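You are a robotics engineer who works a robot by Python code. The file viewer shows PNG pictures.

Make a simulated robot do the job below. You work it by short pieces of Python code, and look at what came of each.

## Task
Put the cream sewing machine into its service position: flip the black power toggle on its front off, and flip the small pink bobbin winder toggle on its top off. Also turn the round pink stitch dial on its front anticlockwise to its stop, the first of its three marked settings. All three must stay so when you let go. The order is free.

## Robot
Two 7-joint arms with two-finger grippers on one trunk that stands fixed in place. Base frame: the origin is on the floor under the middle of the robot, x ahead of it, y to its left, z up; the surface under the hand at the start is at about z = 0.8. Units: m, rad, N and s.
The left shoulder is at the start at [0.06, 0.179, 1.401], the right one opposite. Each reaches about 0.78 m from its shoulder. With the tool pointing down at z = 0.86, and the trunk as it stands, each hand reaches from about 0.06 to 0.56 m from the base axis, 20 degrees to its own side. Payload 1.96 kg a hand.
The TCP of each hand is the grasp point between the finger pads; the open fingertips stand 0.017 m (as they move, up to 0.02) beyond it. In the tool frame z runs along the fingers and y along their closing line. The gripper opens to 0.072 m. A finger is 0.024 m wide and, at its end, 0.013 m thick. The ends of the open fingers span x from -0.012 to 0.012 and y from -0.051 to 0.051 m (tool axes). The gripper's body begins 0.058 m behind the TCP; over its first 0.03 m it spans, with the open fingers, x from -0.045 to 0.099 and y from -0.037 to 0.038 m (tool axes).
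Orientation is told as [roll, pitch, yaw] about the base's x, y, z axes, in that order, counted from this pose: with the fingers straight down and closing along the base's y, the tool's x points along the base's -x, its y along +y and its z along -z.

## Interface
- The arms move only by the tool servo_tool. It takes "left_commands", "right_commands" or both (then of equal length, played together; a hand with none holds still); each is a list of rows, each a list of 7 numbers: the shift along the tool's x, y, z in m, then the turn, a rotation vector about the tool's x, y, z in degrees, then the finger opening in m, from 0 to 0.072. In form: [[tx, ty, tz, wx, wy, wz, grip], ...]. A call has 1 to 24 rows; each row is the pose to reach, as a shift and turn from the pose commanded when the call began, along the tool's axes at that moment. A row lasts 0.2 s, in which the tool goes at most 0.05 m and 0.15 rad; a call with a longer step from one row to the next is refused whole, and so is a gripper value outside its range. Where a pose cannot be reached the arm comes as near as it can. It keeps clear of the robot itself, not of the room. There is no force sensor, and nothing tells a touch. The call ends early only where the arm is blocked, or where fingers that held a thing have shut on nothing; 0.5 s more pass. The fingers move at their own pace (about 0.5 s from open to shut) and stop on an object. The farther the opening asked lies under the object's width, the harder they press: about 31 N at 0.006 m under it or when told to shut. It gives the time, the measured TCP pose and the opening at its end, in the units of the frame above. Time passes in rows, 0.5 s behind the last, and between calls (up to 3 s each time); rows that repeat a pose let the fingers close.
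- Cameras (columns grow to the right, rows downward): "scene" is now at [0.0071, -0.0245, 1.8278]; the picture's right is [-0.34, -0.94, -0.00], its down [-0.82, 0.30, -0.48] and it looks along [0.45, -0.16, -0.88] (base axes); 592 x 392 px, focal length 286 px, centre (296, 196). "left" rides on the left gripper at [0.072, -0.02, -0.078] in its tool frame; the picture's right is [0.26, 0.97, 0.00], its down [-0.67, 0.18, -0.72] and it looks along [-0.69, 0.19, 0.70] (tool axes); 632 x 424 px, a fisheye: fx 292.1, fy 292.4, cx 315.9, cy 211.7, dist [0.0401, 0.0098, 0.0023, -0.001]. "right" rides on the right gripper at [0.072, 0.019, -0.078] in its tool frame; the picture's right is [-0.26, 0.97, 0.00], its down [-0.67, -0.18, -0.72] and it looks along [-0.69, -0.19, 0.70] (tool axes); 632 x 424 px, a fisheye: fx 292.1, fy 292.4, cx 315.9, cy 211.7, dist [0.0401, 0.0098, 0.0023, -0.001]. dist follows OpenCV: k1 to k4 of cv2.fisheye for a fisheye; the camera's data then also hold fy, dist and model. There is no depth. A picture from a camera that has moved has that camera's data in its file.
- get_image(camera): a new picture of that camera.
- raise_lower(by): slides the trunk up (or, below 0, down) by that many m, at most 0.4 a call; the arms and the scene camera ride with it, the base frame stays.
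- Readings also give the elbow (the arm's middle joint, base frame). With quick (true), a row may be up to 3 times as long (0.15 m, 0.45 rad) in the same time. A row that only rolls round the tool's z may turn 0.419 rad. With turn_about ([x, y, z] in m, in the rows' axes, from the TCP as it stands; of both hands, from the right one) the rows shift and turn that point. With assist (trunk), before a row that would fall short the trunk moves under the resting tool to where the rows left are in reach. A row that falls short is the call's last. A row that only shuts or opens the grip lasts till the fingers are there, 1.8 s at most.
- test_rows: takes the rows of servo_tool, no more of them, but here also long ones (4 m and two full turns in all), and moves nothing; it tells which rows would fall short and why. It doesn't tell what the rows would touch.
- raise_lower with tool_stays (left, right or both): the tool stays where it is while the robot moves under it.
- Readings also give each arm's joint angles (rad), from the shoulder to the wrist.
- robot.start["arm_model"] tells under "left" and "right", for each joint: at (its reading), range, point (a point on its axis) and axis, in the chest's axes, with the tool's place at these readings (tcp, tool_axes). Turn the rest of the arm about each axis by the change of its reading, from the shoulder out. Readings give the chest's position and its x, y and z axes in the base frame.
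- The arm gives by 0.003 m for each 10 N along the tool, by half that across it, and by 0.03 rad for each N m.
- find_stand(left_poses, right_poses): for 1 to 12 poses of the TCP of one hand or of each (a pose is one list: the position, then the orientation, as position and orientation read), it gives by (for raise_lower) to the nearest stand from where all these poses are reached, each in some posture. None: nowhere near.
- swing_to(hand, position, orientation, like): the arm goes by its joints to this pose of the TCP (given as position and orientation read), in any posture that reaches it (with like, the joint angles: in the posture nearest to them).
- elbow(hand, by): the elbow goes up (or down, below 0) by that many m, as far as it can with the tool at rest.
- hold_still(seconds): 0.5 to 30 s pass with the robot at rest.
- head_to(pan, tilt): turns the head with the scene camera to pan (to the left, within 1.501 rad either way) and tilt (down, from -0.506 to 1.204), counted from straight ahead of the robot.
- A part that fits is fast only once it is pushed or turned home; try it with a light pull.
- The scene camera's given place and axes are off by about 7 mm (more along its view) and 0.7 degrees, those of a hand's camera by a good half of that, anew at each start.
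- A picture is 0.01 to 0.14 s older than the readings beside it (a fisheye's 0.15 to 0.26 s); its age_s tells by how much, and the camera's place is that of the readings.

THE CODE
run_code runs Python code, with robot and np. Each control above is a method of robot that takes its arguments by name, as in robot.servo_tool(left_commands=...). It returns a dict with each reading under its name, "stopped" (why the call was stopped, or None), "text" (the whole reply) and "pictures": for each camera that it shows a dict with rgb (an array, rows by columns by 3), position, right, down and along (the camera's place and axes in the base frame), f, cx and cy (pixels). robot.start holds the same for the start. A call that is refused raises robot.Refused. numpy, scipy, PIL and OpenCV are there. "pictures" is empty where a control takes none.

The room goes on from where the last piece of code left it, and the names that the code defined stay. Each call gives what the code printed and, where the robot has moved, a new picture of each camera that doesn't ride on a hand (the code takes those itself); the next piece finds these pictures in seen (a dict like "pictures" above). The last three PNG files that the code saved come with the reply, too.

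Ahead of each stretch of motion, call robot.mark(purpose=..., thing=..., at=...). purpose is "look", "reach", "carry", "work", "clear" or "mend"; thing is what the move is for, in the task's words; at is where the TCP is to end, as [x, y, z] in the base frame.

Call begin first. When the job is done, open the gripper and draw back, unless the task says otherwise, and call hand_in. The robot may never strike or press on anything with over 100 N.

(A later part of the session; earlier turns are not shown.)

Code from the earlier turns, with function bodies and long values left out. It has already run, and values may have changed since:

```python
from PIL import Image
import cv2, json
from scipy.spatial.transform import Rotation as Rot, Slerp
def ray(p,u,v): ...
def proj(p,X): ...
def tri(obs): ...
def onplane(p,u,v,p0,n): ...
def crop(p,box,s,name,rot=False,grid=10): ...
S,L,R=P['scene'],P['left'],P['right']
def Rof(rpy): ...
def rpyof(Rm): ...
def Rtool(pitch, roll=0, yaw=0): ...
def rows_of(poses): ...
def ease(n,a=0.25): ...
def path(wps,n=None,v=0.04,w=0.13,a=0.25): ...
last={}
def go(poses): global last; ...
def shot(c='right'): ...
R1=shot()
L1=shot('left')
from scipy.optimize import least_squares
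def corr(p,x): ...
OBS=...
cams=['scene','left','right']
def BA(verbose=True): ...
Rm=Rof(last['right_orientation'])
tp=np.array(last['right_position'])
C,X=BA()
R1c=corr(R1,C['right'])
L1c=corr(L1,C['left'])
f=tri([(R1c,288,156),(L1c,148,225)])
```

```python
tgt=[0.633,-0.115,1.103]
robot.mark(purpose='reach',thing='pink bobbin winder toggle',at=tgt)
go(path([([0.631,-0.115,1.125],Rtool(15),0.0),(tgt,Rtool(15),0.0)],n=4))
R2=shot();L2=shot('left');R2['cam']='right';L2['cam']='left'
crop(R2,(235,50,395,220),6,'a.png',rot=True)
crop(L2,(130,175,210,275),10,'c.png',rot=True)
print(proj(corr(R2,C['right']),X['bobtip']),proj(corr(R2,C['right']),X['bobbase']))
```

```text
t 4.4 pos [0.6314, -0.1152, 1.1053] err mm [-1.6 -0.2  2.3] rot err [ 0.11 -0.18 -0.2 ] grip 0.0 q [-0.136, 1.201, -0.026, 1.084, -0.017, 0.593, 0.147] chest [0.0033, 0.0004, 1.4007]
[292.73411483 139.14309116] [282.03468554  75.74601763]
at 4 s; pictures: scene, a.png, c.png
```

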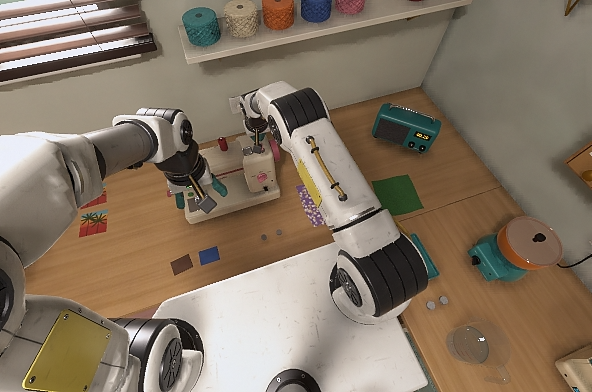

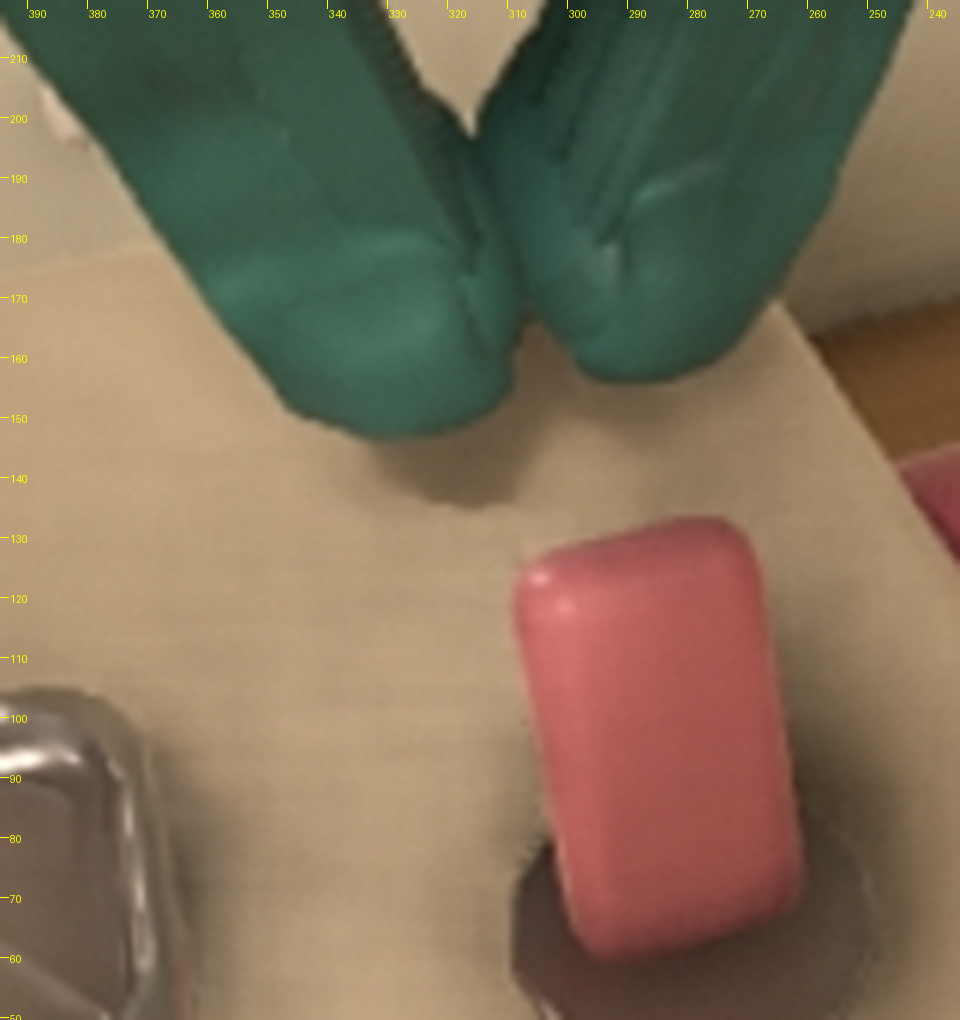

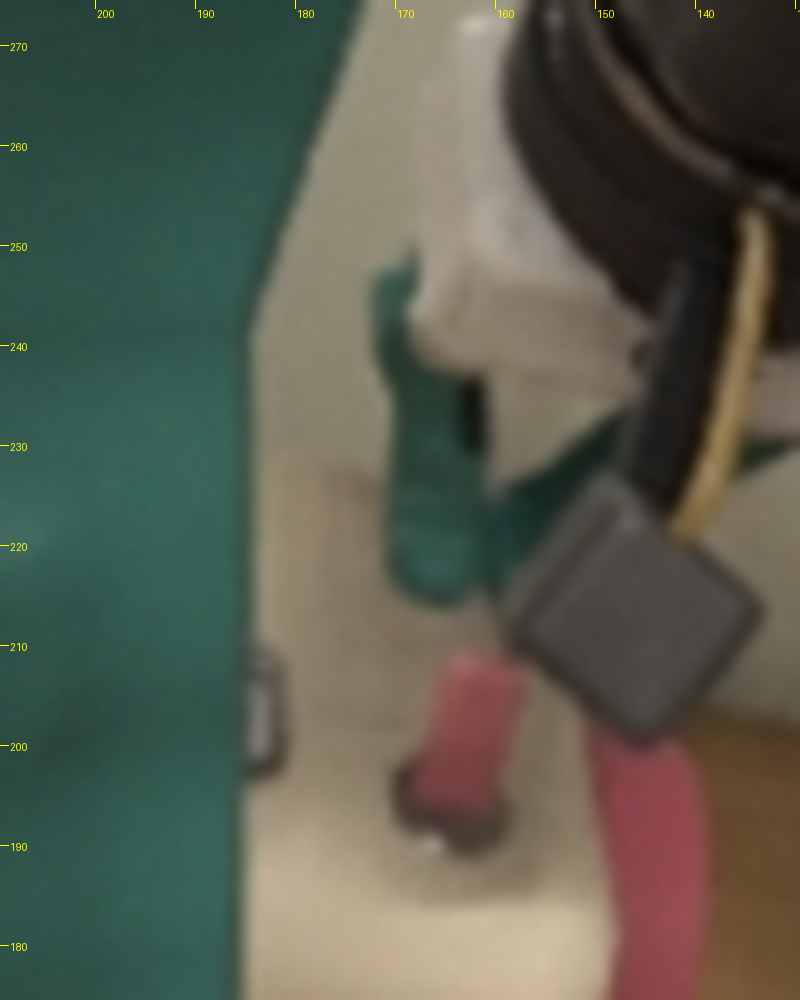

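```python
r=robot.get_image(camera='right');print(r['text'])
R2b=r['pictures']['right'];R2b['cam']='right'
print(R2['position'],R2b['position'],R2['along'],R2b['along'],R1['position'],R1['along'])
print(np.abs(R2b['rgb'].astype(float)-R2['rgb']).mean())
Image.fromarray(R2b['rgb']).resize((1264,848),Image.BICUBIC).rotate(180).save('a.png')
crop(R2b,(235,20,395,190),6,'b.png',rot=True)
```

```text
taken
[ 0.541  -0.0963  1.163 ] [ 0.541  -0.0963  1.163 ] [ 0.8487 -0.1898 -0.4936] [ 0.8487 -0.1898 -0.4936] [ 0.5293 -0.0948  1.2048] [ 0.8491 -0.1903 -0.4926]
10.15581213677255
at 4 s; pictures: a.png, b.png
```

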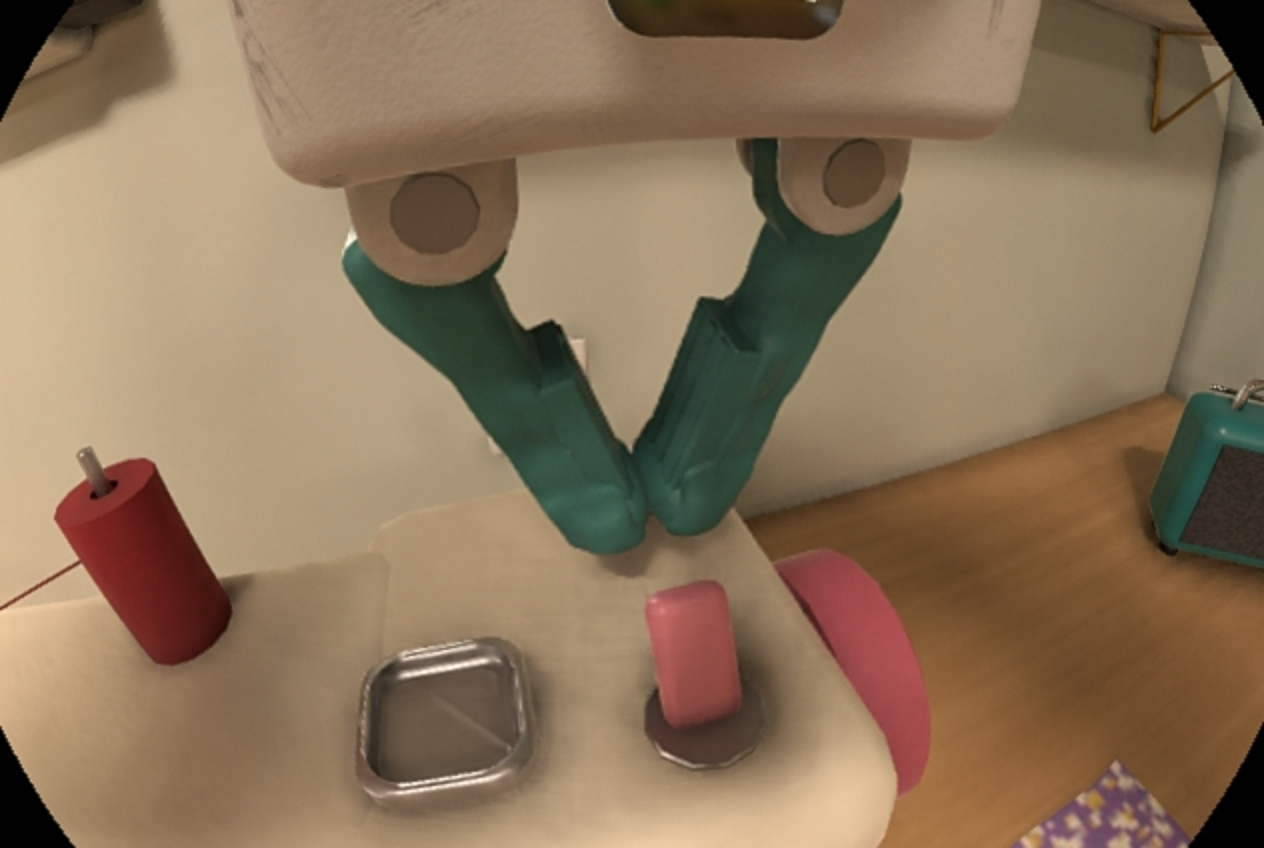

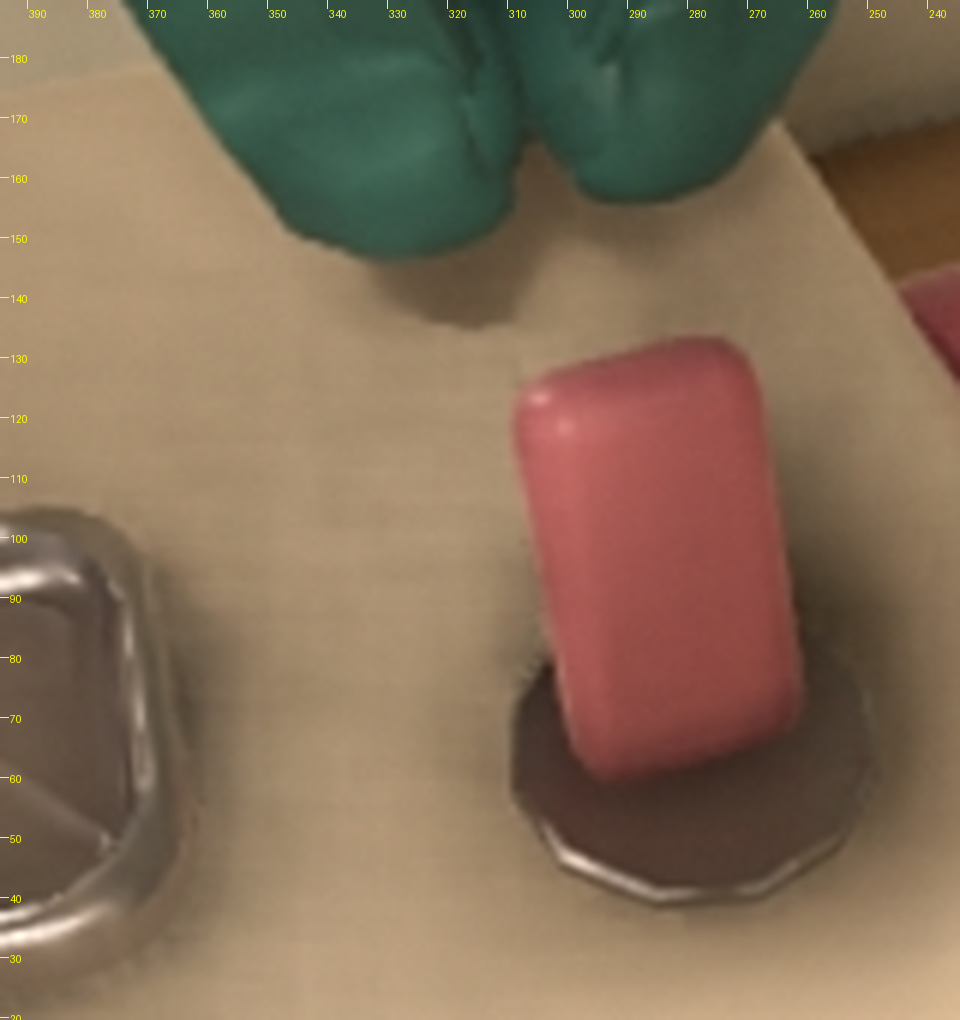

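```python
OBS['bobtip'].append((R2,289,126))
OBS['bobbase'].append((R2,279.5,64.5))
OBS['pin'].append((R2,631.5-86/2,423.5-451/2))
OBS['tray'].append((R2,631.5-446/2,423.5-716/2))
OBS['cloth2'].append((R2,631.5-1116/2,423.5-760/2))
C,X=BA()
for k in ['bobtip','bobbase','pin','tray']:
    print(k,tri([o for o in OBS[k] if o[0] is R1 or o[0] is R2]))
Rm=Rof(last['right_orientation']);tp=np.array(last['right_position'])
print(Rm.T@(R2['position']-tp))
```

```text
cost 31.287448319025557
scene [ -1.5   1.9   0.6  -0.5   4.1 -10.2] [5.9 6.  5.4 6.2 6.  7.8]
left [-0.2 -1.3 -4.  10.1 -1.9  7.6] [2.5 2.7 3.8 7.1 4.6 6. ]
right [ 0.7  1.   0.7  2.3 -0.5 -1.1] [2.5 2.8 2.7 3.8 3.3 4.4]
lamp [ 0.5644 -0.1333  0.9224] [4.1 3.1 5.2] [(0.1, 0.1), (0.0, -0.0), (0.1, 0.1)]
pwtip [ 0.542  -0.1033  0.9034] [4.2 3.1 5.4] [(0.6, 0.8), (0.0, -0.1), (0.2, 0.4)]
pwbase [ 0.5639 -0.1036  0.8927] [4.3 3.1 5.6] [(-0.0, 0.1), (-0.0, -0.1), (0.0, 0.1)]
barR [ 0.5462 -0.1112  0.9802] [3.9 2.9 4.6] [(0.0, 0.3), (-0.1, -0.3)]
barL [ 0.5442 -0.0833  0.9642] [3.9 2.9 4.8] [(0.0, 0.1), (-0.0, -0.1)]
label3 [ 0.5646 -0.1263  0.986 ] [3.9 2.9 4.5] [(0.1, -0.1), (0.1, 0.1), (-0.0, -0.1)]
bobtip [ 0.6084 -0.1172  1.0914] [3.9 2.8 4. ] [(-0.2, -0.2), (0.2, 0.4), (-0.8, -0.1), (-0.6, -0.5), (-0.4, -4.3), (1.8, 3.1)]
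bobbase [ 0.5955 -0.1165  1.0727] [3.5 2.7 3.8] [(0.2, 0.2), (0.4, 0.2), (-0.6, -0.4), (-0.1, 0.3), (-0.3, -4.6), (1.0, 3.1)]
green [0.5674 0.1494 0.9806] [4.8 3.6 5.6] [(0.1, -0.4), (0.2, -0.3), (0.0, 0.1)]
coin [ 0.4064 -0.1027  0.8073] [4.  3.4 6.3] [(-0.1, -0.2), (0.0, 0.0), (-0.1, -0.1)]
cloth [ 0.5818 -0.2327  0.8002] [4.7 3.7 6.9] [(0.1, -0.1), (-0.0, -0.1), (-0.0, -0.4)]
pin [ 0.6464 -0.0016  1.1216] [3.9 3.4 3. ] [(-0.3, 0.2), (1.4, 0.9), (-3.9, -6.3), (0.4, 0.9)]
tray [ 0.61   -0.0706  1.0715] [5.2 2.8 6. ] [(-0.5, -0.0), (-0.5, -0.1), (-1.6, -2.8), (2.4, 4.4)]
cloth2 [ 0.5878 -0.4272  0.8044] [3.9 4.1 5.3] [(0.0, -0.4), (0.1, -0.2), (1.1, -0.2), (-0.7, 0.8)]
bobtip (array([ 0.6224, -0.1224,  1.0729]), [array([-1.2, -0.2]), array([1.6, 0.2])])
bobbase (array([ 0.6163, -0.1247,  1.0332]), [array([-1.4, -0.6]), array([1.8, 0.8])])
pin (array([0.66  , 0.0106, 1.1153]), [array([ 0.7, -0.7]), array([-0.8,  0.8])])
tray (array([ 0.6285, -0.0643,  1.0414]), [array([ 0.7, -0.8]), array([-0.9,  1. ])])
[ 0.07220446  0.01869698 -0.07934481]
at 4 s; pictures: none, as the robot has not moved
```

```python
tp1=np.array([0.6192,-0.1136,1.1454]);tp2=tp1+R2['position']-R1['position']
for LL,t_ in((L1,tp1),(L2,tp2)):
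    Lc=corr(LL,C['left']);print(LL['position'],LL['along'],proj(Lc,t_+Rm@[0.008,0.008,0.014]).round(1),proj(Lc,t_+Rm@[0.099,0.02,-0.07]).round(1))
L2b=shot('left');L2b['cam']='left'
print(R1['age_s'],R2['age_s'],L1['age_s'],L2['age_s'])
a=crop(L1,(100,180,200,290),7,'t.png',rot=True);b=crop(L2b,(100,180,200,290),7,'t.png',rot=True)
im=Image.new('RGB',(1400,770));im.paste(a,(0,0));im.paste(b,(700,0));im.save('t.png')
# size-based range of the lever: angular width
def ang(p,a,b): return np.arccos(ray(p,*a)[1]@ray(p,*b)[1])
print('collar',ang(R1,(310.7,43),(264.5,47)),ang(R2,(309.5,62),(248.5,66)))
print('tip',ang(R1,(310.3,85),(280.5,91)),ang(R2,(309,119),(268,126)))
for k in('bobbase','bobtip'):print(k,[np.linalg.norm(X[k]-p['position']) for p in(R1,R2)])
```

```text
[0.2646 0.0452 1.3959] [ 0.6873  0.1882 -0.7016] [159.2 229.8] [139.5 206.8]
[0.2643 0.0452 1.396 ] [ 0.6876  0.1881 -0.7013] [168. 215.] [153.4 189.7]
0.262 0.243 0.224 0.205
collar 0.14819146404529965 0.19792618344896618
tip 0.10019307293705584 0.13941618138343506
bobbase [np.float64(0.14933615689353605), np.float64(0.10737867696110122)]
bobtip [np.float64(0.1400579851154614), np.float64(0.10052877004001332)]
at 4 s; pictures: t.png
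```

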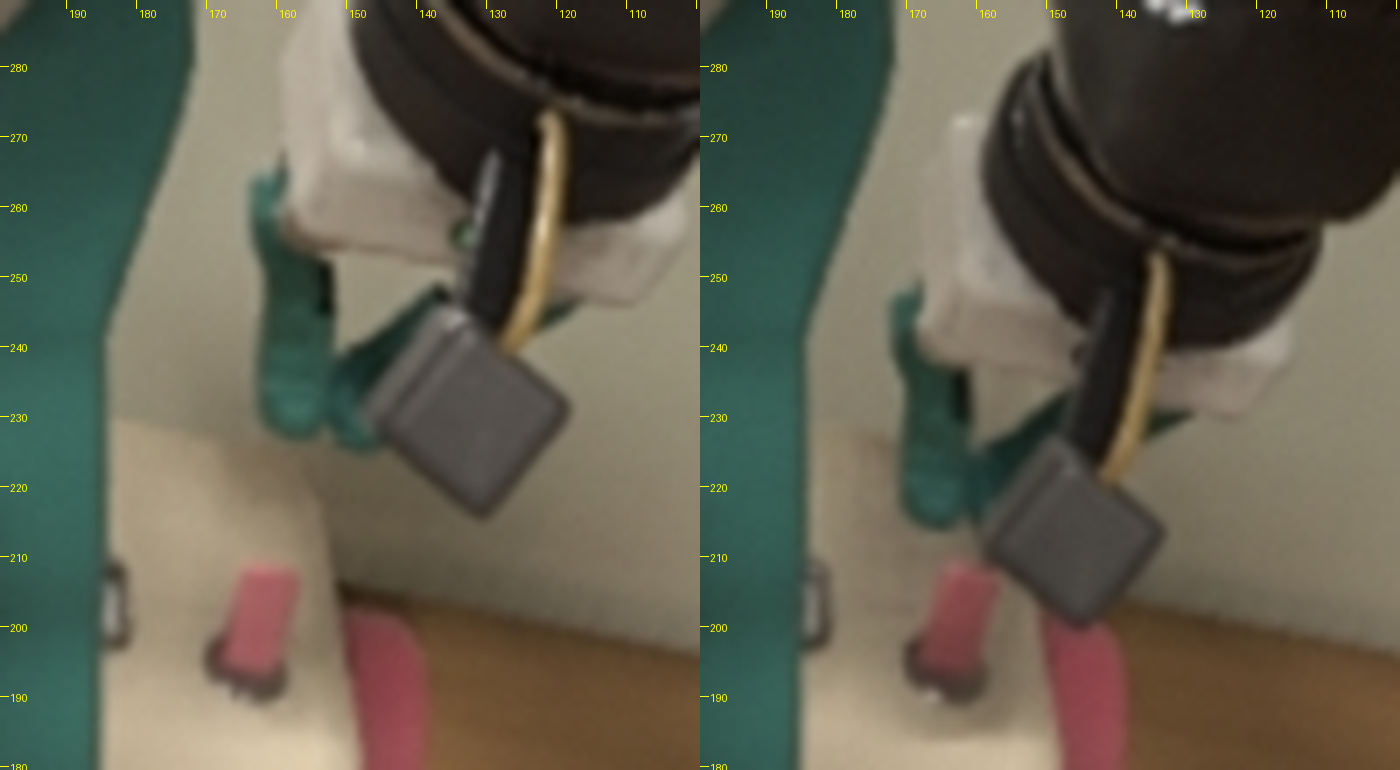

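```python
def BA(verbose=True,extra=None):
    names=list(OBS);X0=np.concatenate([tri(OBS[k])[0] for k in names])
    pics=[]
    for k in names:
        for p,u,v in OBS[k]:
            if not any(p is q for q in pics):pics.append(p)
    npi=len(pics);o=18+6*npi
    sig=np.r_[[.005,.005,.008],[.010]*3,[.0025,.0025,.004],[.006]*3,[.0025,.0025,.004],[.006]*3,([.001]*3+[.002]*3)*npi]
    def cp(x): return {id(p):corr(p,x[6*cams.index(p['cam']):6*cams.index(p['cam'])+6]+x[18+6*i:24+6*i]) for i,p in enumerate(pics)}
    def res(x):
        r=[x[:o]/sig];Q=cp(x);XX={}
        for i,k in enumerate(names):
            X=x[o+3*i:o+3+3*i];XX[k]=X
            for p,u,v in OBS[k]:
                dist=np.linalg.norm(X-p['position'])
                r.append((proj(Q[id(p)],X)-[u,v])/np.hypot(0.5,0.0004*292/dist))
        if extra:r.append(extra(XX))
        return np.concatenate(r)
    s=least_squares(res,np.r_[np.zeros(o),X0],x_scale=0.001)
    sd=np.sqrt(np.diag(np.linalg.inv(s.jac.T@s.jac)))
    C={c:s.x[6*j:6*j+6] for j,c in enumerate(cams)};X={k:s.x[o+3*i:o+3+3*i] for i,k in enumerate(names)};Q=cp(s.x)
    if verbose:
        print('cost',s.cost)
        for j,c in enumerate(cams):print(c,(C[c]*1e3).round(1),(sd[6*j:6*j+6]*1e3).round(1))
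        for i,p in enumerate(pics):print(' ',p['cam'],(s.x[18+6*i:24+6*i]*1e3).round(1))
        for i,k in enumerate(names):print(k,X[k].round(4),(sd[o+3*i:o+3+3*i]*1e3).round(1),[tuple((proj(Q[id(p)],X[k])-[u,v]).round(1).tolist()) for p,u,v in OBS[k]])
    return C,X,Q
C,X,Q=BA()
for k in ['bobtip','bobbase']:print(k,Rm.T@(X[k]-tp))
for t in [(0,0,0),(0,0,.018),(.01,0,.005),(0.006,0,0.016)]:
    print(t,proj(Q[id(R2)],tp+Rm@t).round(1))
for uv in [(306.5,167),(316,197)]:print('seam',Rm.T@(onplane(Q[id(R2)],*uv,tp+Rm@[0,0,.008],Rm[:,2])-tp))
```

```text
cost 19.56344639864777
scene [-0.6  1.5  5.   0.8  1.1 -7.8] [4.2 4.3 4.9 4.9 4.8 5.6]
left [-0.8 -1.1 -3.6  6.1 -1.1  6.2] [2.1 2.  2.9 4.5 4.  4.2]
right [ 1.3  0.5  1.6 -2.   3.2 -1. ] [2.  2.  2.8 3.9 3.3 3.8]
  scene [-0.   0.1  0.1  0.   0.  -0.3]
  left [0.3 0.1 0.  0.2 0.8 0.4]
  right [-0.1  0.1 -0.3  0.2  0.4  1.1]
  left [-0.4 -0.3 -0.2  0.5 -0.9  0.3]
  right [-0.5 -2.3  1.  -0.2  0.7 -0.9]
  right [ 0.8  2.3 -0.7 -0.2 -0.7 -0.3]
lamp [ 0.5658 -0.1316  0.9248] [3.5 2.5 4.2] [(0.0, 0.0), (-0.0, -0.1), (0.0, 0.1)]
pwtip [ 0.5436 -0.1017  0.9059] [3.5 2.5 4.4] [(0.5, 0.7), (0.0, -0.0), (0.2, 0.5)]
pwbase [ 0.5654 -0.102   0.8953] [3.6 2.5 4.5] [(-0.1, 0.1), (-0.1, -0.1), (0.0, 0.1)]
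barR [ 0.5475 -0.1097  0.9823] [3.3 2.4 3.7] [(0.0, 0.3), (-0.1, -0.3)]
barL [ 0.5455 -0.0819  0.9663] [3.4 2.4 3.9] [(0.0, 0.1), (-0.0, -0.1)]
label3 [ 0.5658 -0.1249  0.9881] [3.3 2.4 3.7] [(-0.0, -0.1), (0.0, 0.0), (-0.0, -0.1)]
bobtip [ 0.6077 -0.1158  1.0944] [3.1 2.2 2.9] [(-0.4, -0.2), (-0.2, 0.2), (-0.2, -0.0), (-0.3, -0.7), (0.4, 0.0), (0.0, 0.3)]
bobbase [ 0.5959 -0.1153  1.0751] [3.  2.2 3. ] [(0.1, 0.1), (0.1, 0.1), (0.0, -0.1), (-0.1, 0.4), (0.4, -0.8), (-0.4, 0.7)]
green [0.5679 0.1496 0.9838] [4.  3.  4.4] [(-0.0, -0.2), (0.0, -0.3), (0.1, 0.1)]
coin [ 0.4089 -0.1012  0.8095] [3.4 2.7 5.2] [(-0.0, -0.2), (0.1, 0.1), (-0.1, -0.1)]
cloth [ 0.5838 -0.2303  0.8029] [4.  2.9 5.6] [(0.1, -0.1), (-0.1, -0.2), (-0.1, -0.5)]
pin [ 0.6448 -0.0028  1.1243] [3.3 2.5 2.7] [(0.2, 0.3), (0.6, 0.6), (-0.8, -0.1), (0.4, -0.2)]
tray [ 0.6068 -0.0713  1.0776] [3.5 2.2 3.8] [(-0.1, -0.1), (-0.2, -0.2), (-0.4, -0.5), (0.7, 0.7)]
cloth2 [ 0.5909 -0.4244  0.8062] [3.5 3.4 4.6] [(0.2, -0.3), (0.1, -0.1), (0.3, 0.5), (-0.4, -0.2)]
bobtip [ 0.02573487 -0.00073251  0.00425749]
bobbase [ 0.04214198 -0.0003141   0.0198969 ]
(0, 0, 0) [312.  190.8]
(0, 0, 0.018) [312.5 162. ]
(0.01, 0, 0.005) [304.7 161.6]
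(0.006, 0, 0.016) [308.4 153.2]
seam [ 0.00534052 -0.00078126  0.008     ]
seam [-0.01059348 -0.00132562  0.008     ]
at 4 s; pictures: none, as the robot has not moved
```

```python
acc=[]
for i in range(4):
    p=shot();acc.append(p['rgb'].astype(float))
    g=lambda q:cv2.cvtColor(q,cv2.COLOR_RGB2GRAY).astype(np.float32)[20:140,240:460]
    print(p['age_s'],p['position'],cv2.phaseCorrelate(g(R2['rgb']),g(p['rgb'])))
a=np.mean(acc,0);a=np.clip((a/255)**0.8*270,0,255).astype(np.uint8)
crop({'rgb':a},(255,110,375,200),10,'a.png',rot=True)
AM=robot.start['arm_model']['right']
def fk(r):
    q=np.array(r['right_joint angles'])-AM['at'];p=np.array(AM['tcp']);A=np.array(AM['tool_axes']).T
    for i in range(6,-1,-1):
        M=Rot.from_rotvec(np.array(AM['axis'][i])*q[i]).as_matrix();c=np.array(AM['point'][i]);p=c+M@(p-c);A=M@A
    B=np.array(r['chest axes']).T
    return np.array(r['chest position'])+B@p,B@A
print(fk(last),last['text'])
```

```text
0.243 [ 0.541  -0.0963  1.163 ] ((0.4808554348673084, -0.01852119879517744), 0.9821452790719492)
0.243 [ 0.541  -0.0963  1.163 ] ((0.47847526113643823, 0.0018703409150404582), 0.9828203333395499)
0.243 [ 0.541  -0.0963  1.163 ] ((0.48489012273641663, -0.0024570422227299105), 0.9823824113916467)
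0.243 [ 0.541  -0.0963  1.163 ] ((0.5047435678946073, -0.02063889400561436), 0.9805886193734629)
(array([ 0.63037715, -0.11409382,  1.10564085]), array([[-9.65080504e-01,  4.00028192e-03,  2.61933800e-01],
       [ 4.13780480e-03,  9.99991526e-01, -2.91724006e-05],
       [-2.61931655e-01,  1.05553923e-03, -9.65088878e-01]])) clock: 4.4
left_position: [0.3344, 0.0633, 1.3166]
left_orientation: [0.001, 0.002, 0.0]
left_gripper_width: 0.0721
left_joint angles: [-0.356, -0.026, 0.045, 2.26, 0.0, 0.908, 0.4]
left_elbow: [0.0847, 0.1688, 1.6739]
right_position: [0.6314, -0.1152, 1.1053]
right_orientation: [0.002, -0.265, -0.004]
right_gripper_width: 0.0
right_joint angles: [-0.136, 1.201, -0.026, 1.084, -0.017, 0.593, 0.147]
right_elbow: [0.3224, -0.1444, 1.4686]
right joints allow a turn about the tool's z of: [3.316, -3.665]
trunk travel left (down, up): [-0.946, 0.044]
chest position: [0.0033, 0.0004, 1.4007]
chest axes: [[1.0, 0.0, -0.002], [0.0, 1.0, 0.0001], [0.002, -0.0001, 1.0]]
head pan, tilt: [-0.349, 1.068]
at 4 s; pictures: a.png
```

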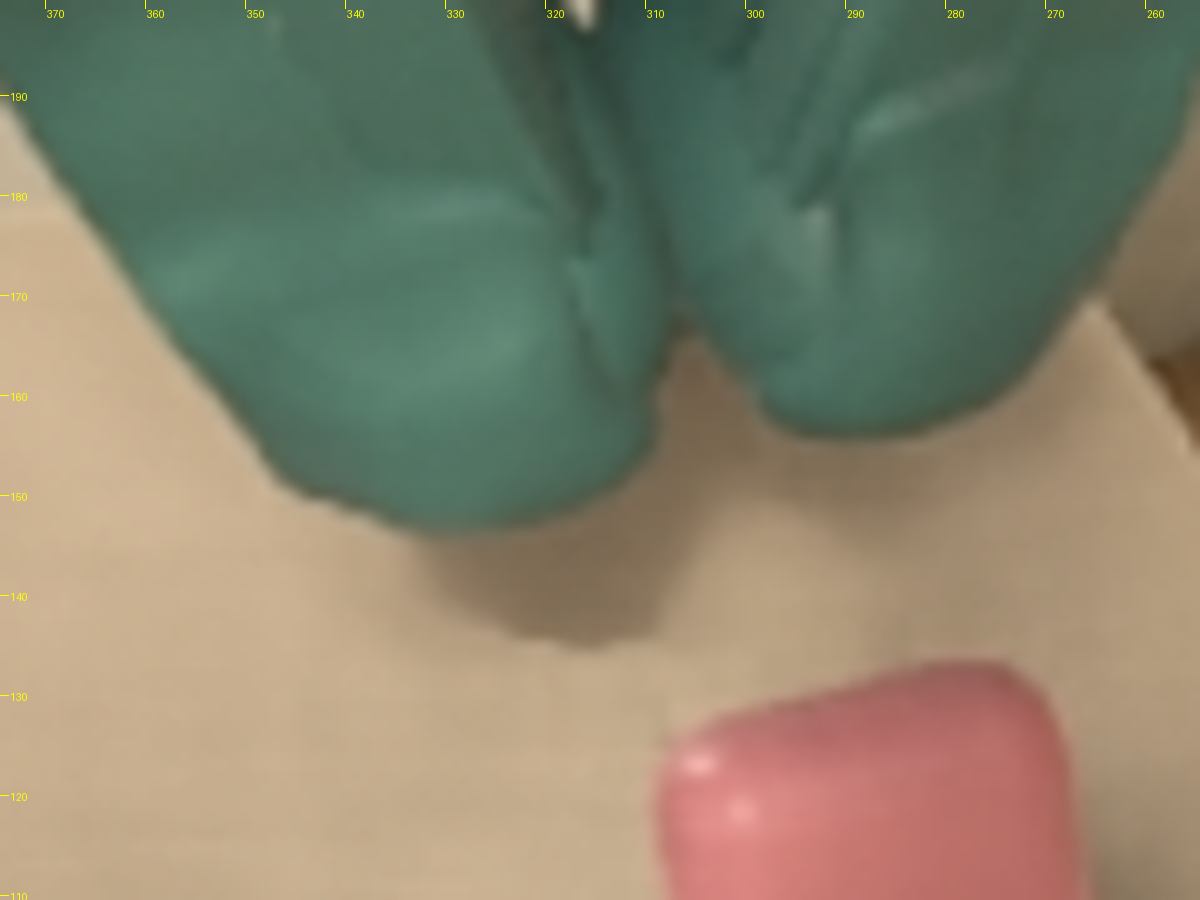

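```python
tgt=[0.599,-0.115,1.102]
robot.mark(purpose='work',thing='pink bobbin winder toggle',at=tgt)
go(path([([0.622,-0.115,1.1005],Rtool(15),0.0),(tgt,Rtool(15),0.0)],n=7))
R3=shot();L3=shot('left');R3['cam']='right';L3['cam']='left'
Image.fromarray(R3['rgb']).resize((1264,848),Image.BICUBIC).rotate(180).save('a.png')
crop(L3,(130,155,210,255),10,'c.png',rot=True)
```

```text
t 6.2 pos [0.6025, -0.1148, 1.105] err mm [3.5 0.2 3. ] rot err [ 0.05 -0.81 -0.1 ] grip 0.0 q [-0.154, 1.084, -0.033, 1.321, -0.019, 0.459, 0.161] chest [0.0051, -0.0001, 1.4016]
at 6 s; pictures: scene, a.png, c.png
```

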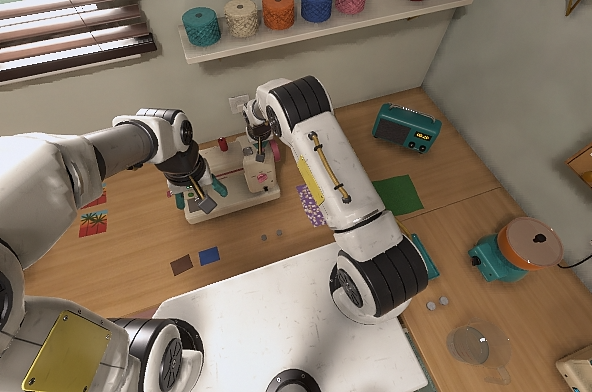

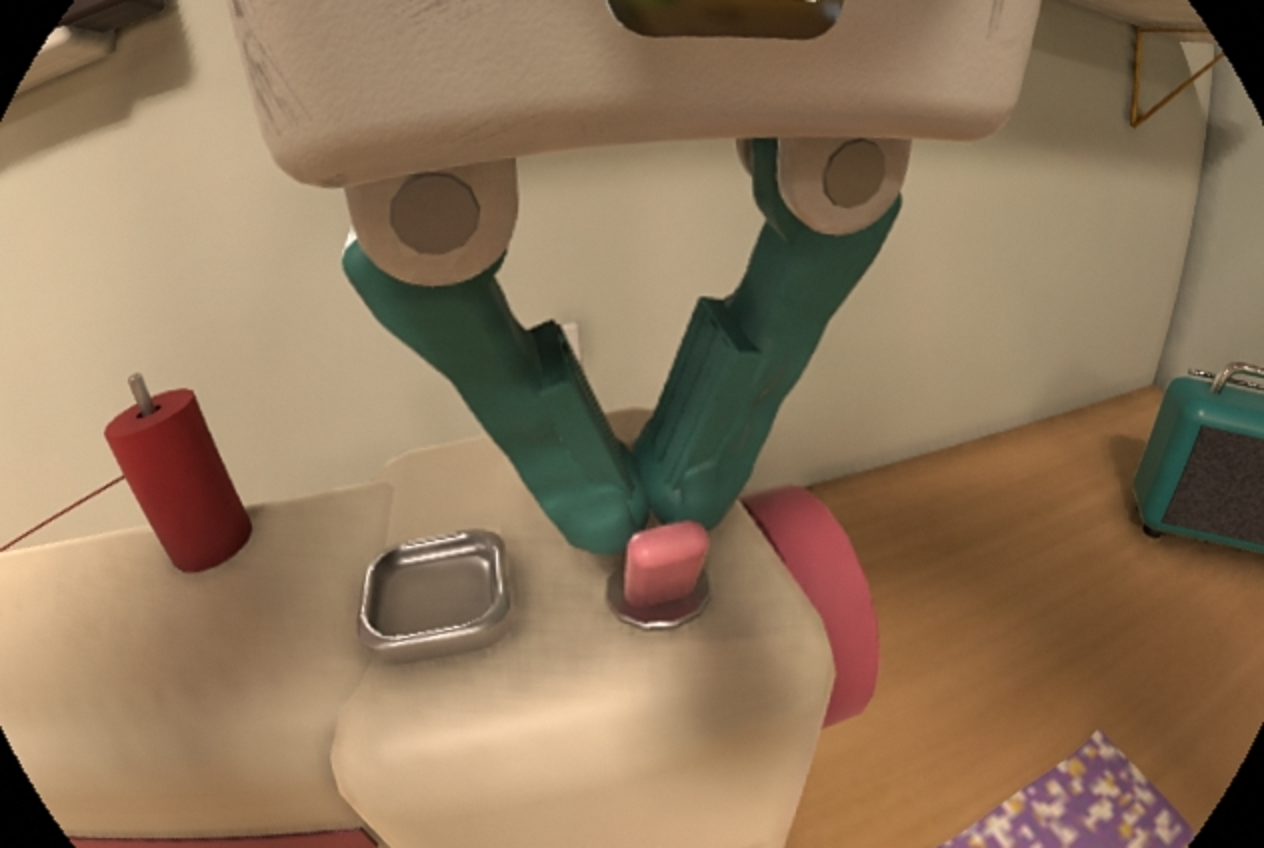

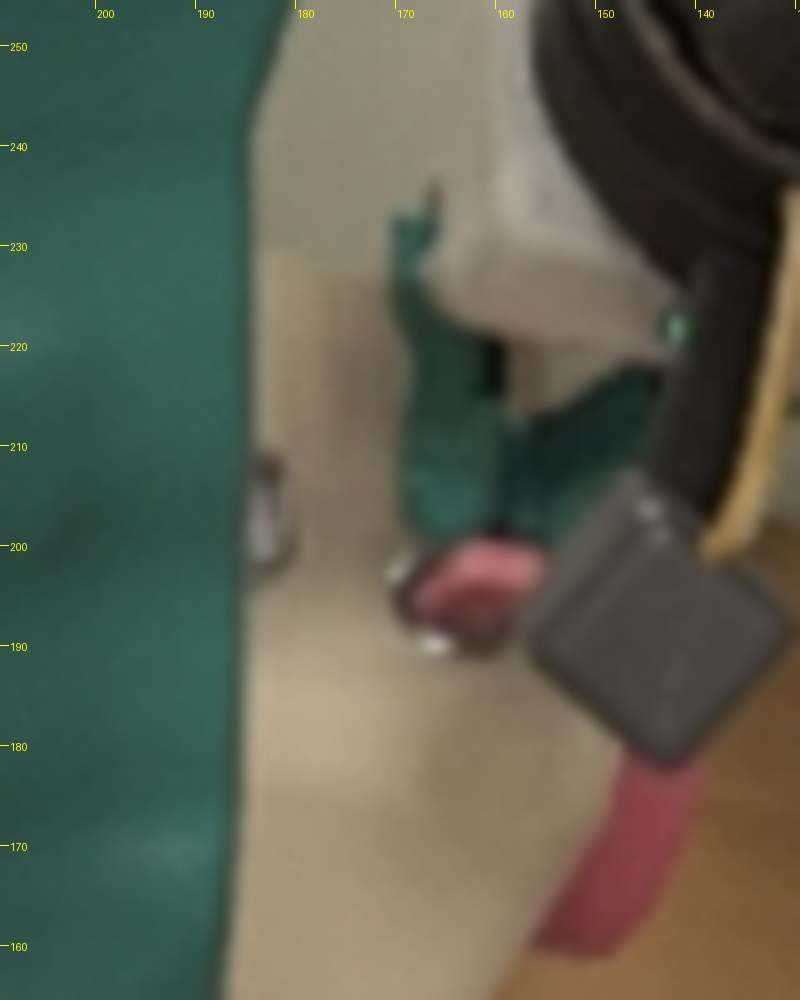

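```python
f2=lambda x,y:(631.5-x/2,423.5-y/2)
OBS['bobbase'].append((R3,*f2(658.5,592)))
OBS['pin'].append((R3,*f2(137,377)))
OBS['tray'].append((R3,*f2(435,589)))
OBS['cloth2'].append((R3,*f2(1099,731)))
C,X,Q=BA()
b=X['bobbase']
for p,uv in((Q[id(R2)],(289,126)),(Q[id(R3)],f2(668,534)),(corr(L3,C['left']),(160,198.5)),(corr(L2,C['left']),(161,207.7))):
    o,d=ray(p,*uv);Lg=np.linalg.norm(X['bobtip']-b)
    t0=(b-o)@d;h=Lg**2-np.linalg.norm(o+t0*d-b)**2
    T=o+(t0-np.sqrt(max(h,0)))*d;T2=onplane(p,*uv,b,[0,1,0])
    print(T.round(4),np.degrees(np.arctan2(T[0]-b[0],T[2]-b[2])),T2.round(4),np.degrees(np.arctan2(T2[0]-b[0],T2[2]-b[2])))
crop(R3,(245,90,375,200),8,'a.png',rot=True)
```

```text
cost 22.720579522710256
scene [-0.4  1.3  5.9  0.3  0.7 -7.2] [4.2 4.3 4.9 4.8 4.7 5.6]
left [-0.8 -1.  -3.8  6.4 -0.9  6.6] [2.1 2.  2.9 4.5 4.  4.2]
right [ 1.2  0.3  1.1 -1.5  4.  -1. ] [2.  2.  2.8 3.8 3.3 3.8]
  scene [-0.   0.1  0.1  0.   0.  -0.3]
  left [0.3 0.1 0.  0.2 0.8 0.5]
  right [-0.   0.1 -0.3  0.1  0.5  1.2]
  left [-0.4 -0.3 -0.2  0.5 -0.9  0.3]
  right [-0.3 -2.   0.5 -0.   0.6 -0.7]
  right [ 1.   2.8 -1.5 -0.1 -0.7  0.2]
  right [-0.4 -0.8  1.4 -0.2  0.  -0.8]
lamp [ 0.5647 -0.1311  0.926 ] [3.5 2.4 4.1] [(-0.0, 0.0), (-0.0, -0.1), (0.0, 0.1)]
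pwtip [ 0.5425 -0.1013  0.9072] [3.5 2.4 4.2] [(0.5, 0.7), (0.0, -0.0), (0.2, 0.5)]
pwbase [ 0.5643 -0.1015  0.8966] [3.6 2.5 4.3] [(-0.1, 0.1), (-0.1, -0.1), (-0.0, 0.1)]
barR [ 0.5465 -0.1092  0.9833] [3.3 2.3 3.6] [(0.0, 0.3), (-0.1, -0.3)]
barL [ 0.5444 -0.0815  0.9675] [3.3 2.3 3.7] [(0.0, 0.1), (-0.0, -0.1)]
label3 [ 0.5648 -0.1244  0.9891] [3.3 2.3 3.6] [(-0.0, -0.1), (0.0, 0.0), (-0.0, -0.1)]
bobtip [ 0.6067 -0.1154  1.0952] [3.  2.2 2.8] [(-0.4, -0.2), (-0.2, 0.3), (-0.2, 0.0), (-0.3, -0.7), (0.3, 0.1), (-0.0, 0.1)]
bobbase [ 0.595  -0.115   1.0756] [2.9 2.2 2.8] [(0.1, 0.1), (0.1, 0.1), (0.0, -0.2), (-0.2, 0.3), (0.2, -0.8), (-0.6, 0.6), (0.5, 0.2)]
green [0.5664 0.1493 0.9855] [3.9 2.9 4.3] [(-0.0, -0.2), (0.0, -0.3), (0.1, 0.1)]
coin [ 0.4081 -0.1007  0.811 ] [3.3 2.7 5. ] [(-0.0, -0.2), (0.1, 0.0), (-0.1, -0.1)]
cloth [ 0.5826 -0.2295  0.8044] [3.9 2.8 5.5] [(0.1, -0.1), (-0.1, -0.2), (-0.1, -0.5)]
pin [ 0.6427 -0.0034  1.1259] [3.1 2.4 2.5] [(0.3, 0.3), (0.5, 0.5), (-0.6, 0.1), (0.6, 0.1), (-0.3, -0.4)]
tray [ 0.6052 -0.071   1.0794] [3.1 2.2 3. ] [(-0.1, -0.1), (-0.0, -0.1), (-0.3, -0.5), (0.8, 0.8), (-0.5, -0.1)]
cloth2 [ 0.5898 -0.4233  0.8072] [3.5 3.3 4.4] [(0.2, -0.3), (0.1, -0.1), (0.3, 0.4), (-0.4, -0.2), (0.1, 0.2)]
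[ 0.6066 -0.1154  1.0953] 30.48869439832731 [ 0.6054 -0.115   1.0966] 26.278024665536382
[ 0.587  -0.1156  1.097 ] -20.534545191596685 [ 0.5851 -0.115   1.0987] -23.394431524331484
[ 0.5881 -0.1145  1.0973] -17.740023643316757 [ 0.5891 -0.115   1.0964] -15.882322997606195
[ 0.6091 -0.1152  1.0935] 38.228259338842165 [ 0.6088 -0.115   1.0938] 37.128511447862536
at 6 s; pictures: a.png
```

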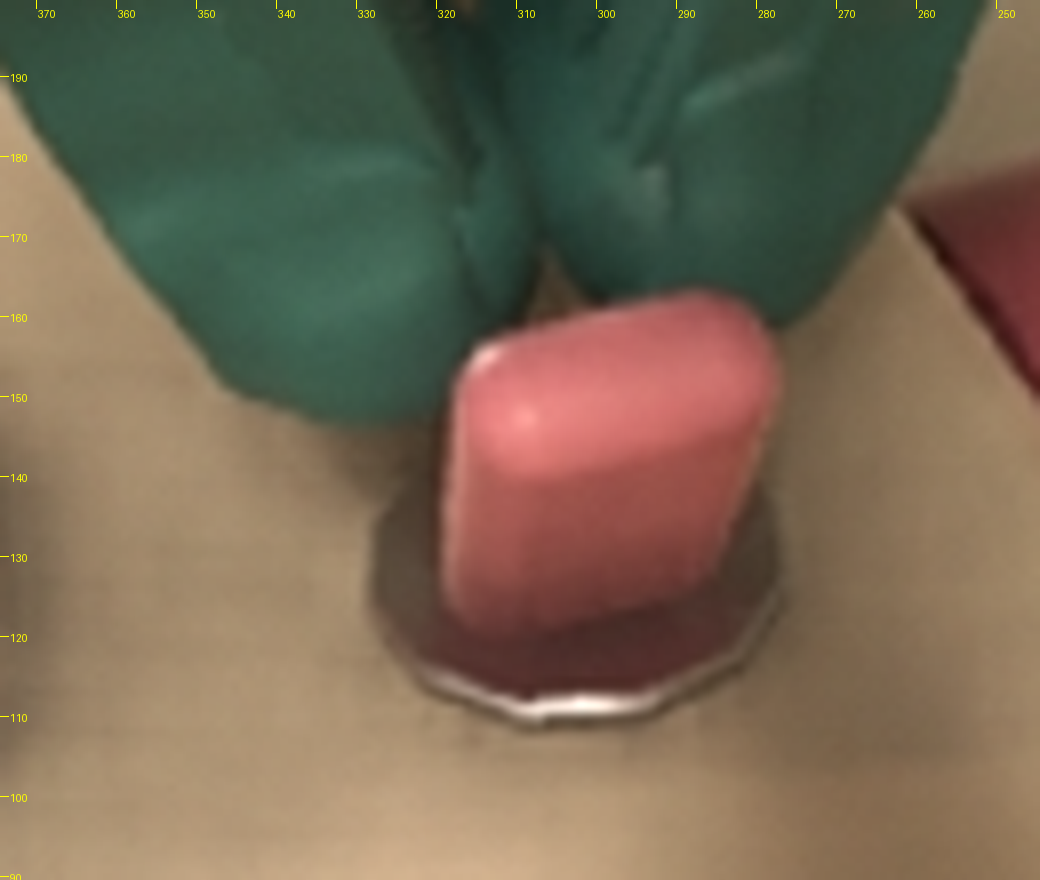

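```python
tgt=[0.502,-0.0955,0.975]
ps=path([([0.602,-0.115,1.128],Rtool(16),0.0),([0.555,-0.112,1.138],Rtool(29,10),0.0),([0.503,-0.103,1.06],Rtool(62,38),0.032),(tgt,Rtool(90,60),0.032)],a=0.2)
ps=[(p,Rm_,0.0 if g<0.004 else 0.032) for p,Rm_,g in ps]
t=robot.test_rows(right_commands=rows_of(ps))['text'];print(len(ps),t)
if 'every row' in t:
    robot.mark(purpose='reach',thing='pink stitch dial',at=tgt)
    go(ps)
    R4=shot();L4=shot('left');S4=shot('scene');R4['cam']='right';L4['cam']='left';S4['cam']='scene'
    Image.fromarray(R4['rgb']).resize((1264,848),Image.BICUBIC).rotate(180).save('a.png')
    crop(L4,(110,60,250,225),6,'c.png',rot=True)
    crop(S4,(220,120,300,210),11,'b.png')
```

```text
17 every row is in reach
t 10.0 pos [0.5025, -0.0953, 0.9765] err mm [0.5 0.2 1.5] rot err [-0.08 -0.36 -0.21] grip 0.032 q [-0.197, 1.864, 0.099, 1.339, 0.171, -1.656, 0.963] chest [0.0026, -0.0001, 1.4005]
at 10 s; pictures: scene, a.png, c.png, b.png
```

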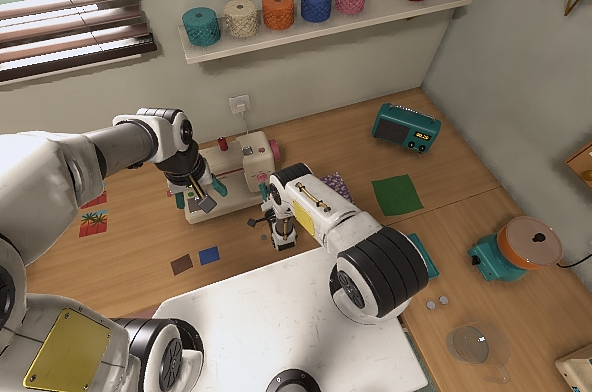

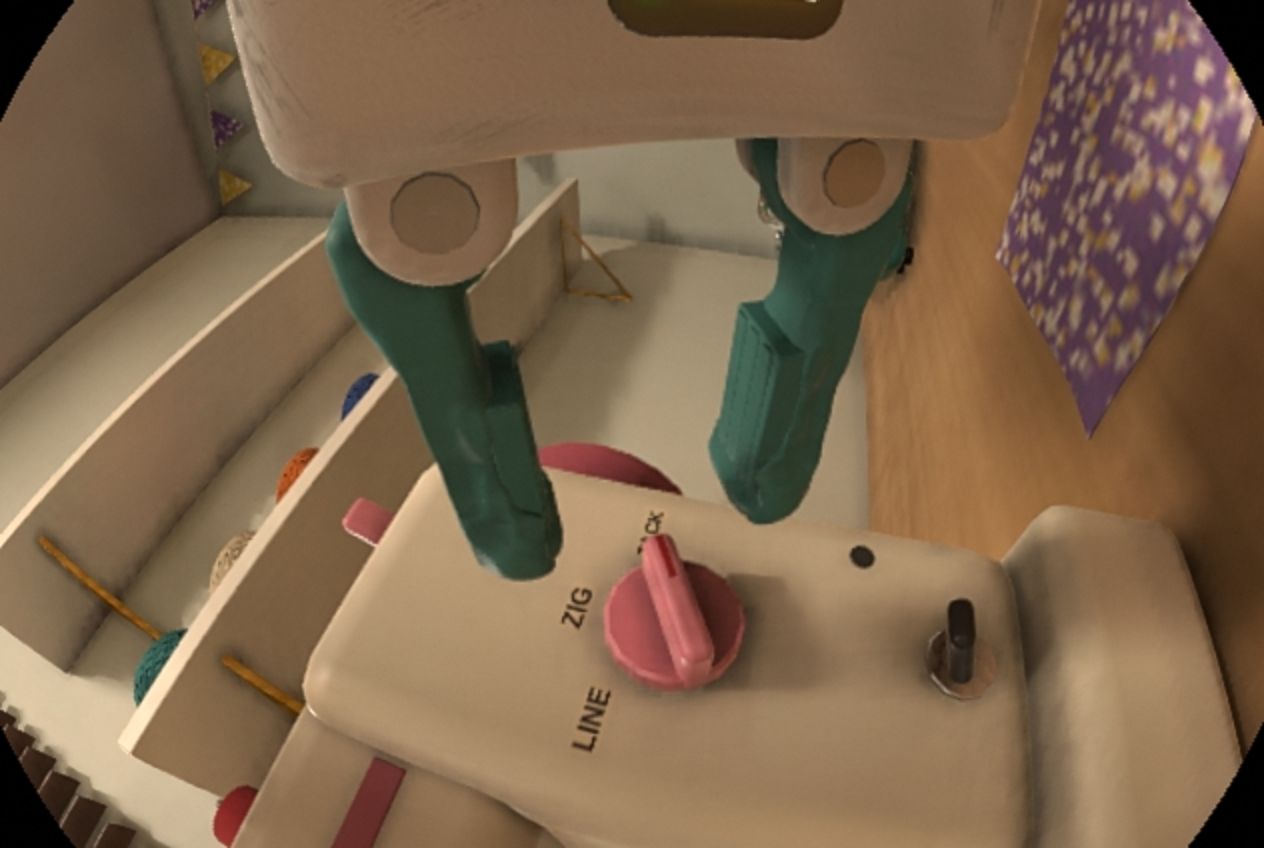

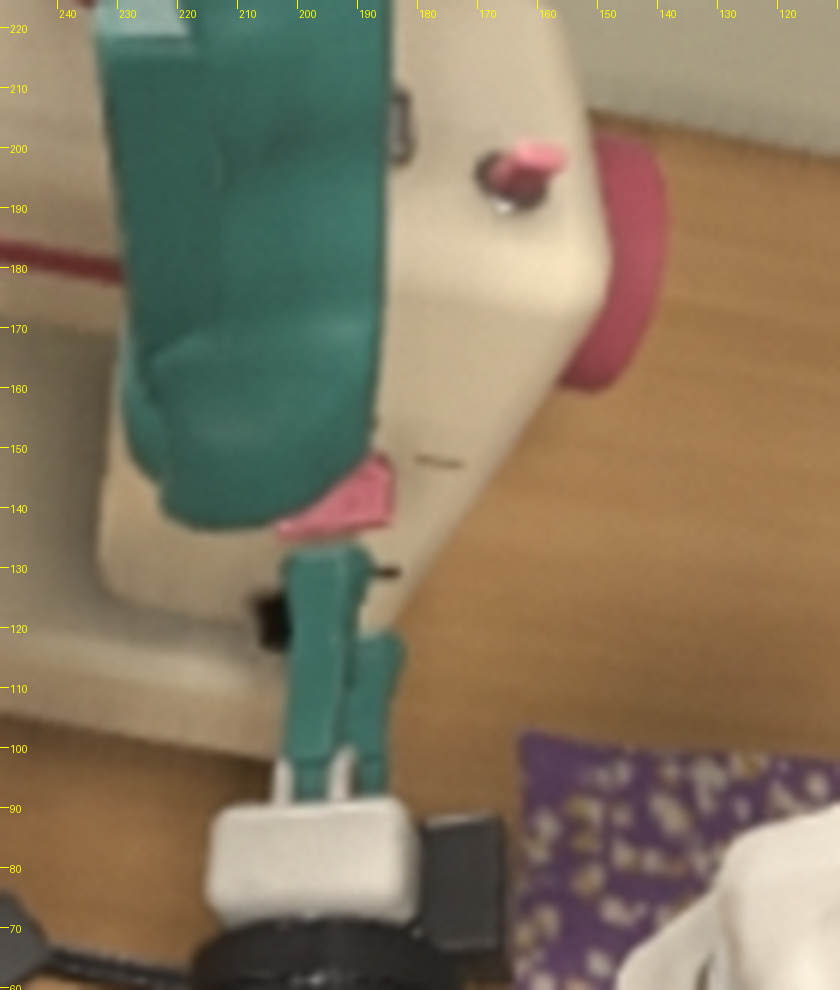

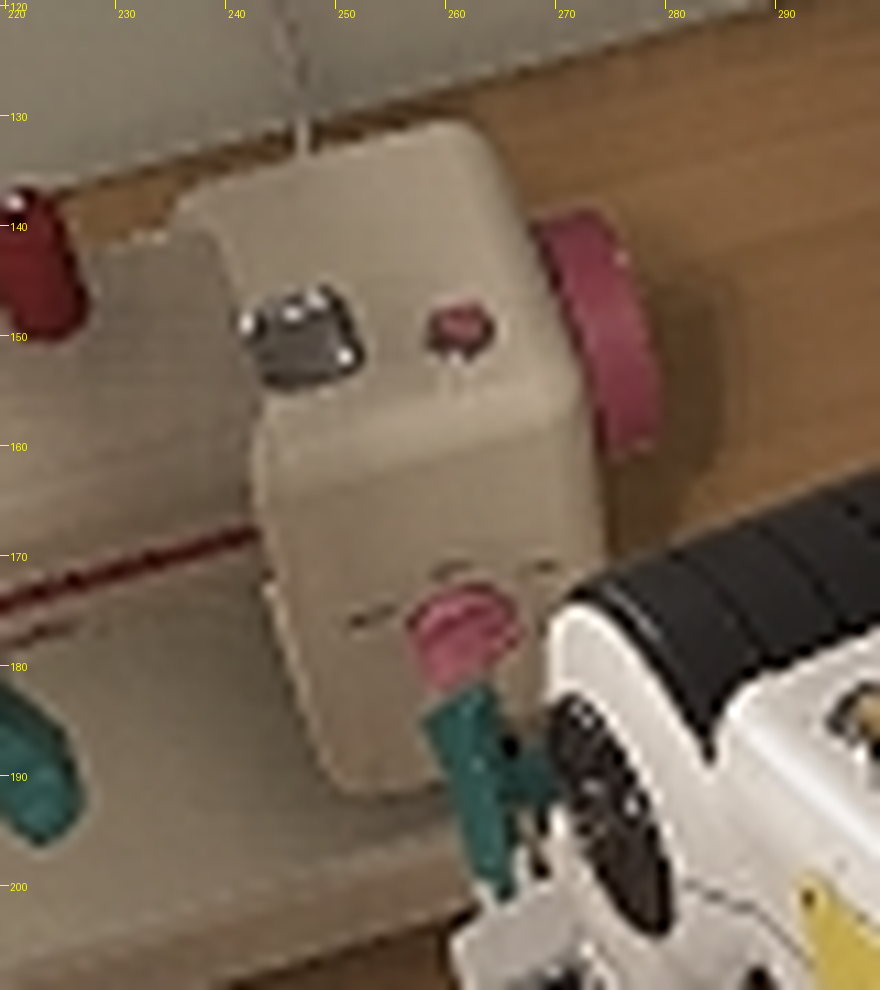

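```python
crop(R4,(245,40,365,180),8,'a.png',rot=True)
crop(R4,(100,55,220,175),8,'b.png',rot=True)
for k in ['lamp','pwtip','pwbase','barR','barL','label3','cloth','cloth2']:print(k,proj(corr(R4,C['right']),X[k]).round(1))
```

```text
lamp [212.  153.3]
pwtip [165.2 123.6]
pwbase [162.9 101.3]
barR [315.7 160.4]
barL [297.2 107. ]
label3 [318.4 164.3]
cloth [ 92.6 209. ]
cloth2 [139.5 298. ]
at 10 s; pictures: a.png, b.png
```

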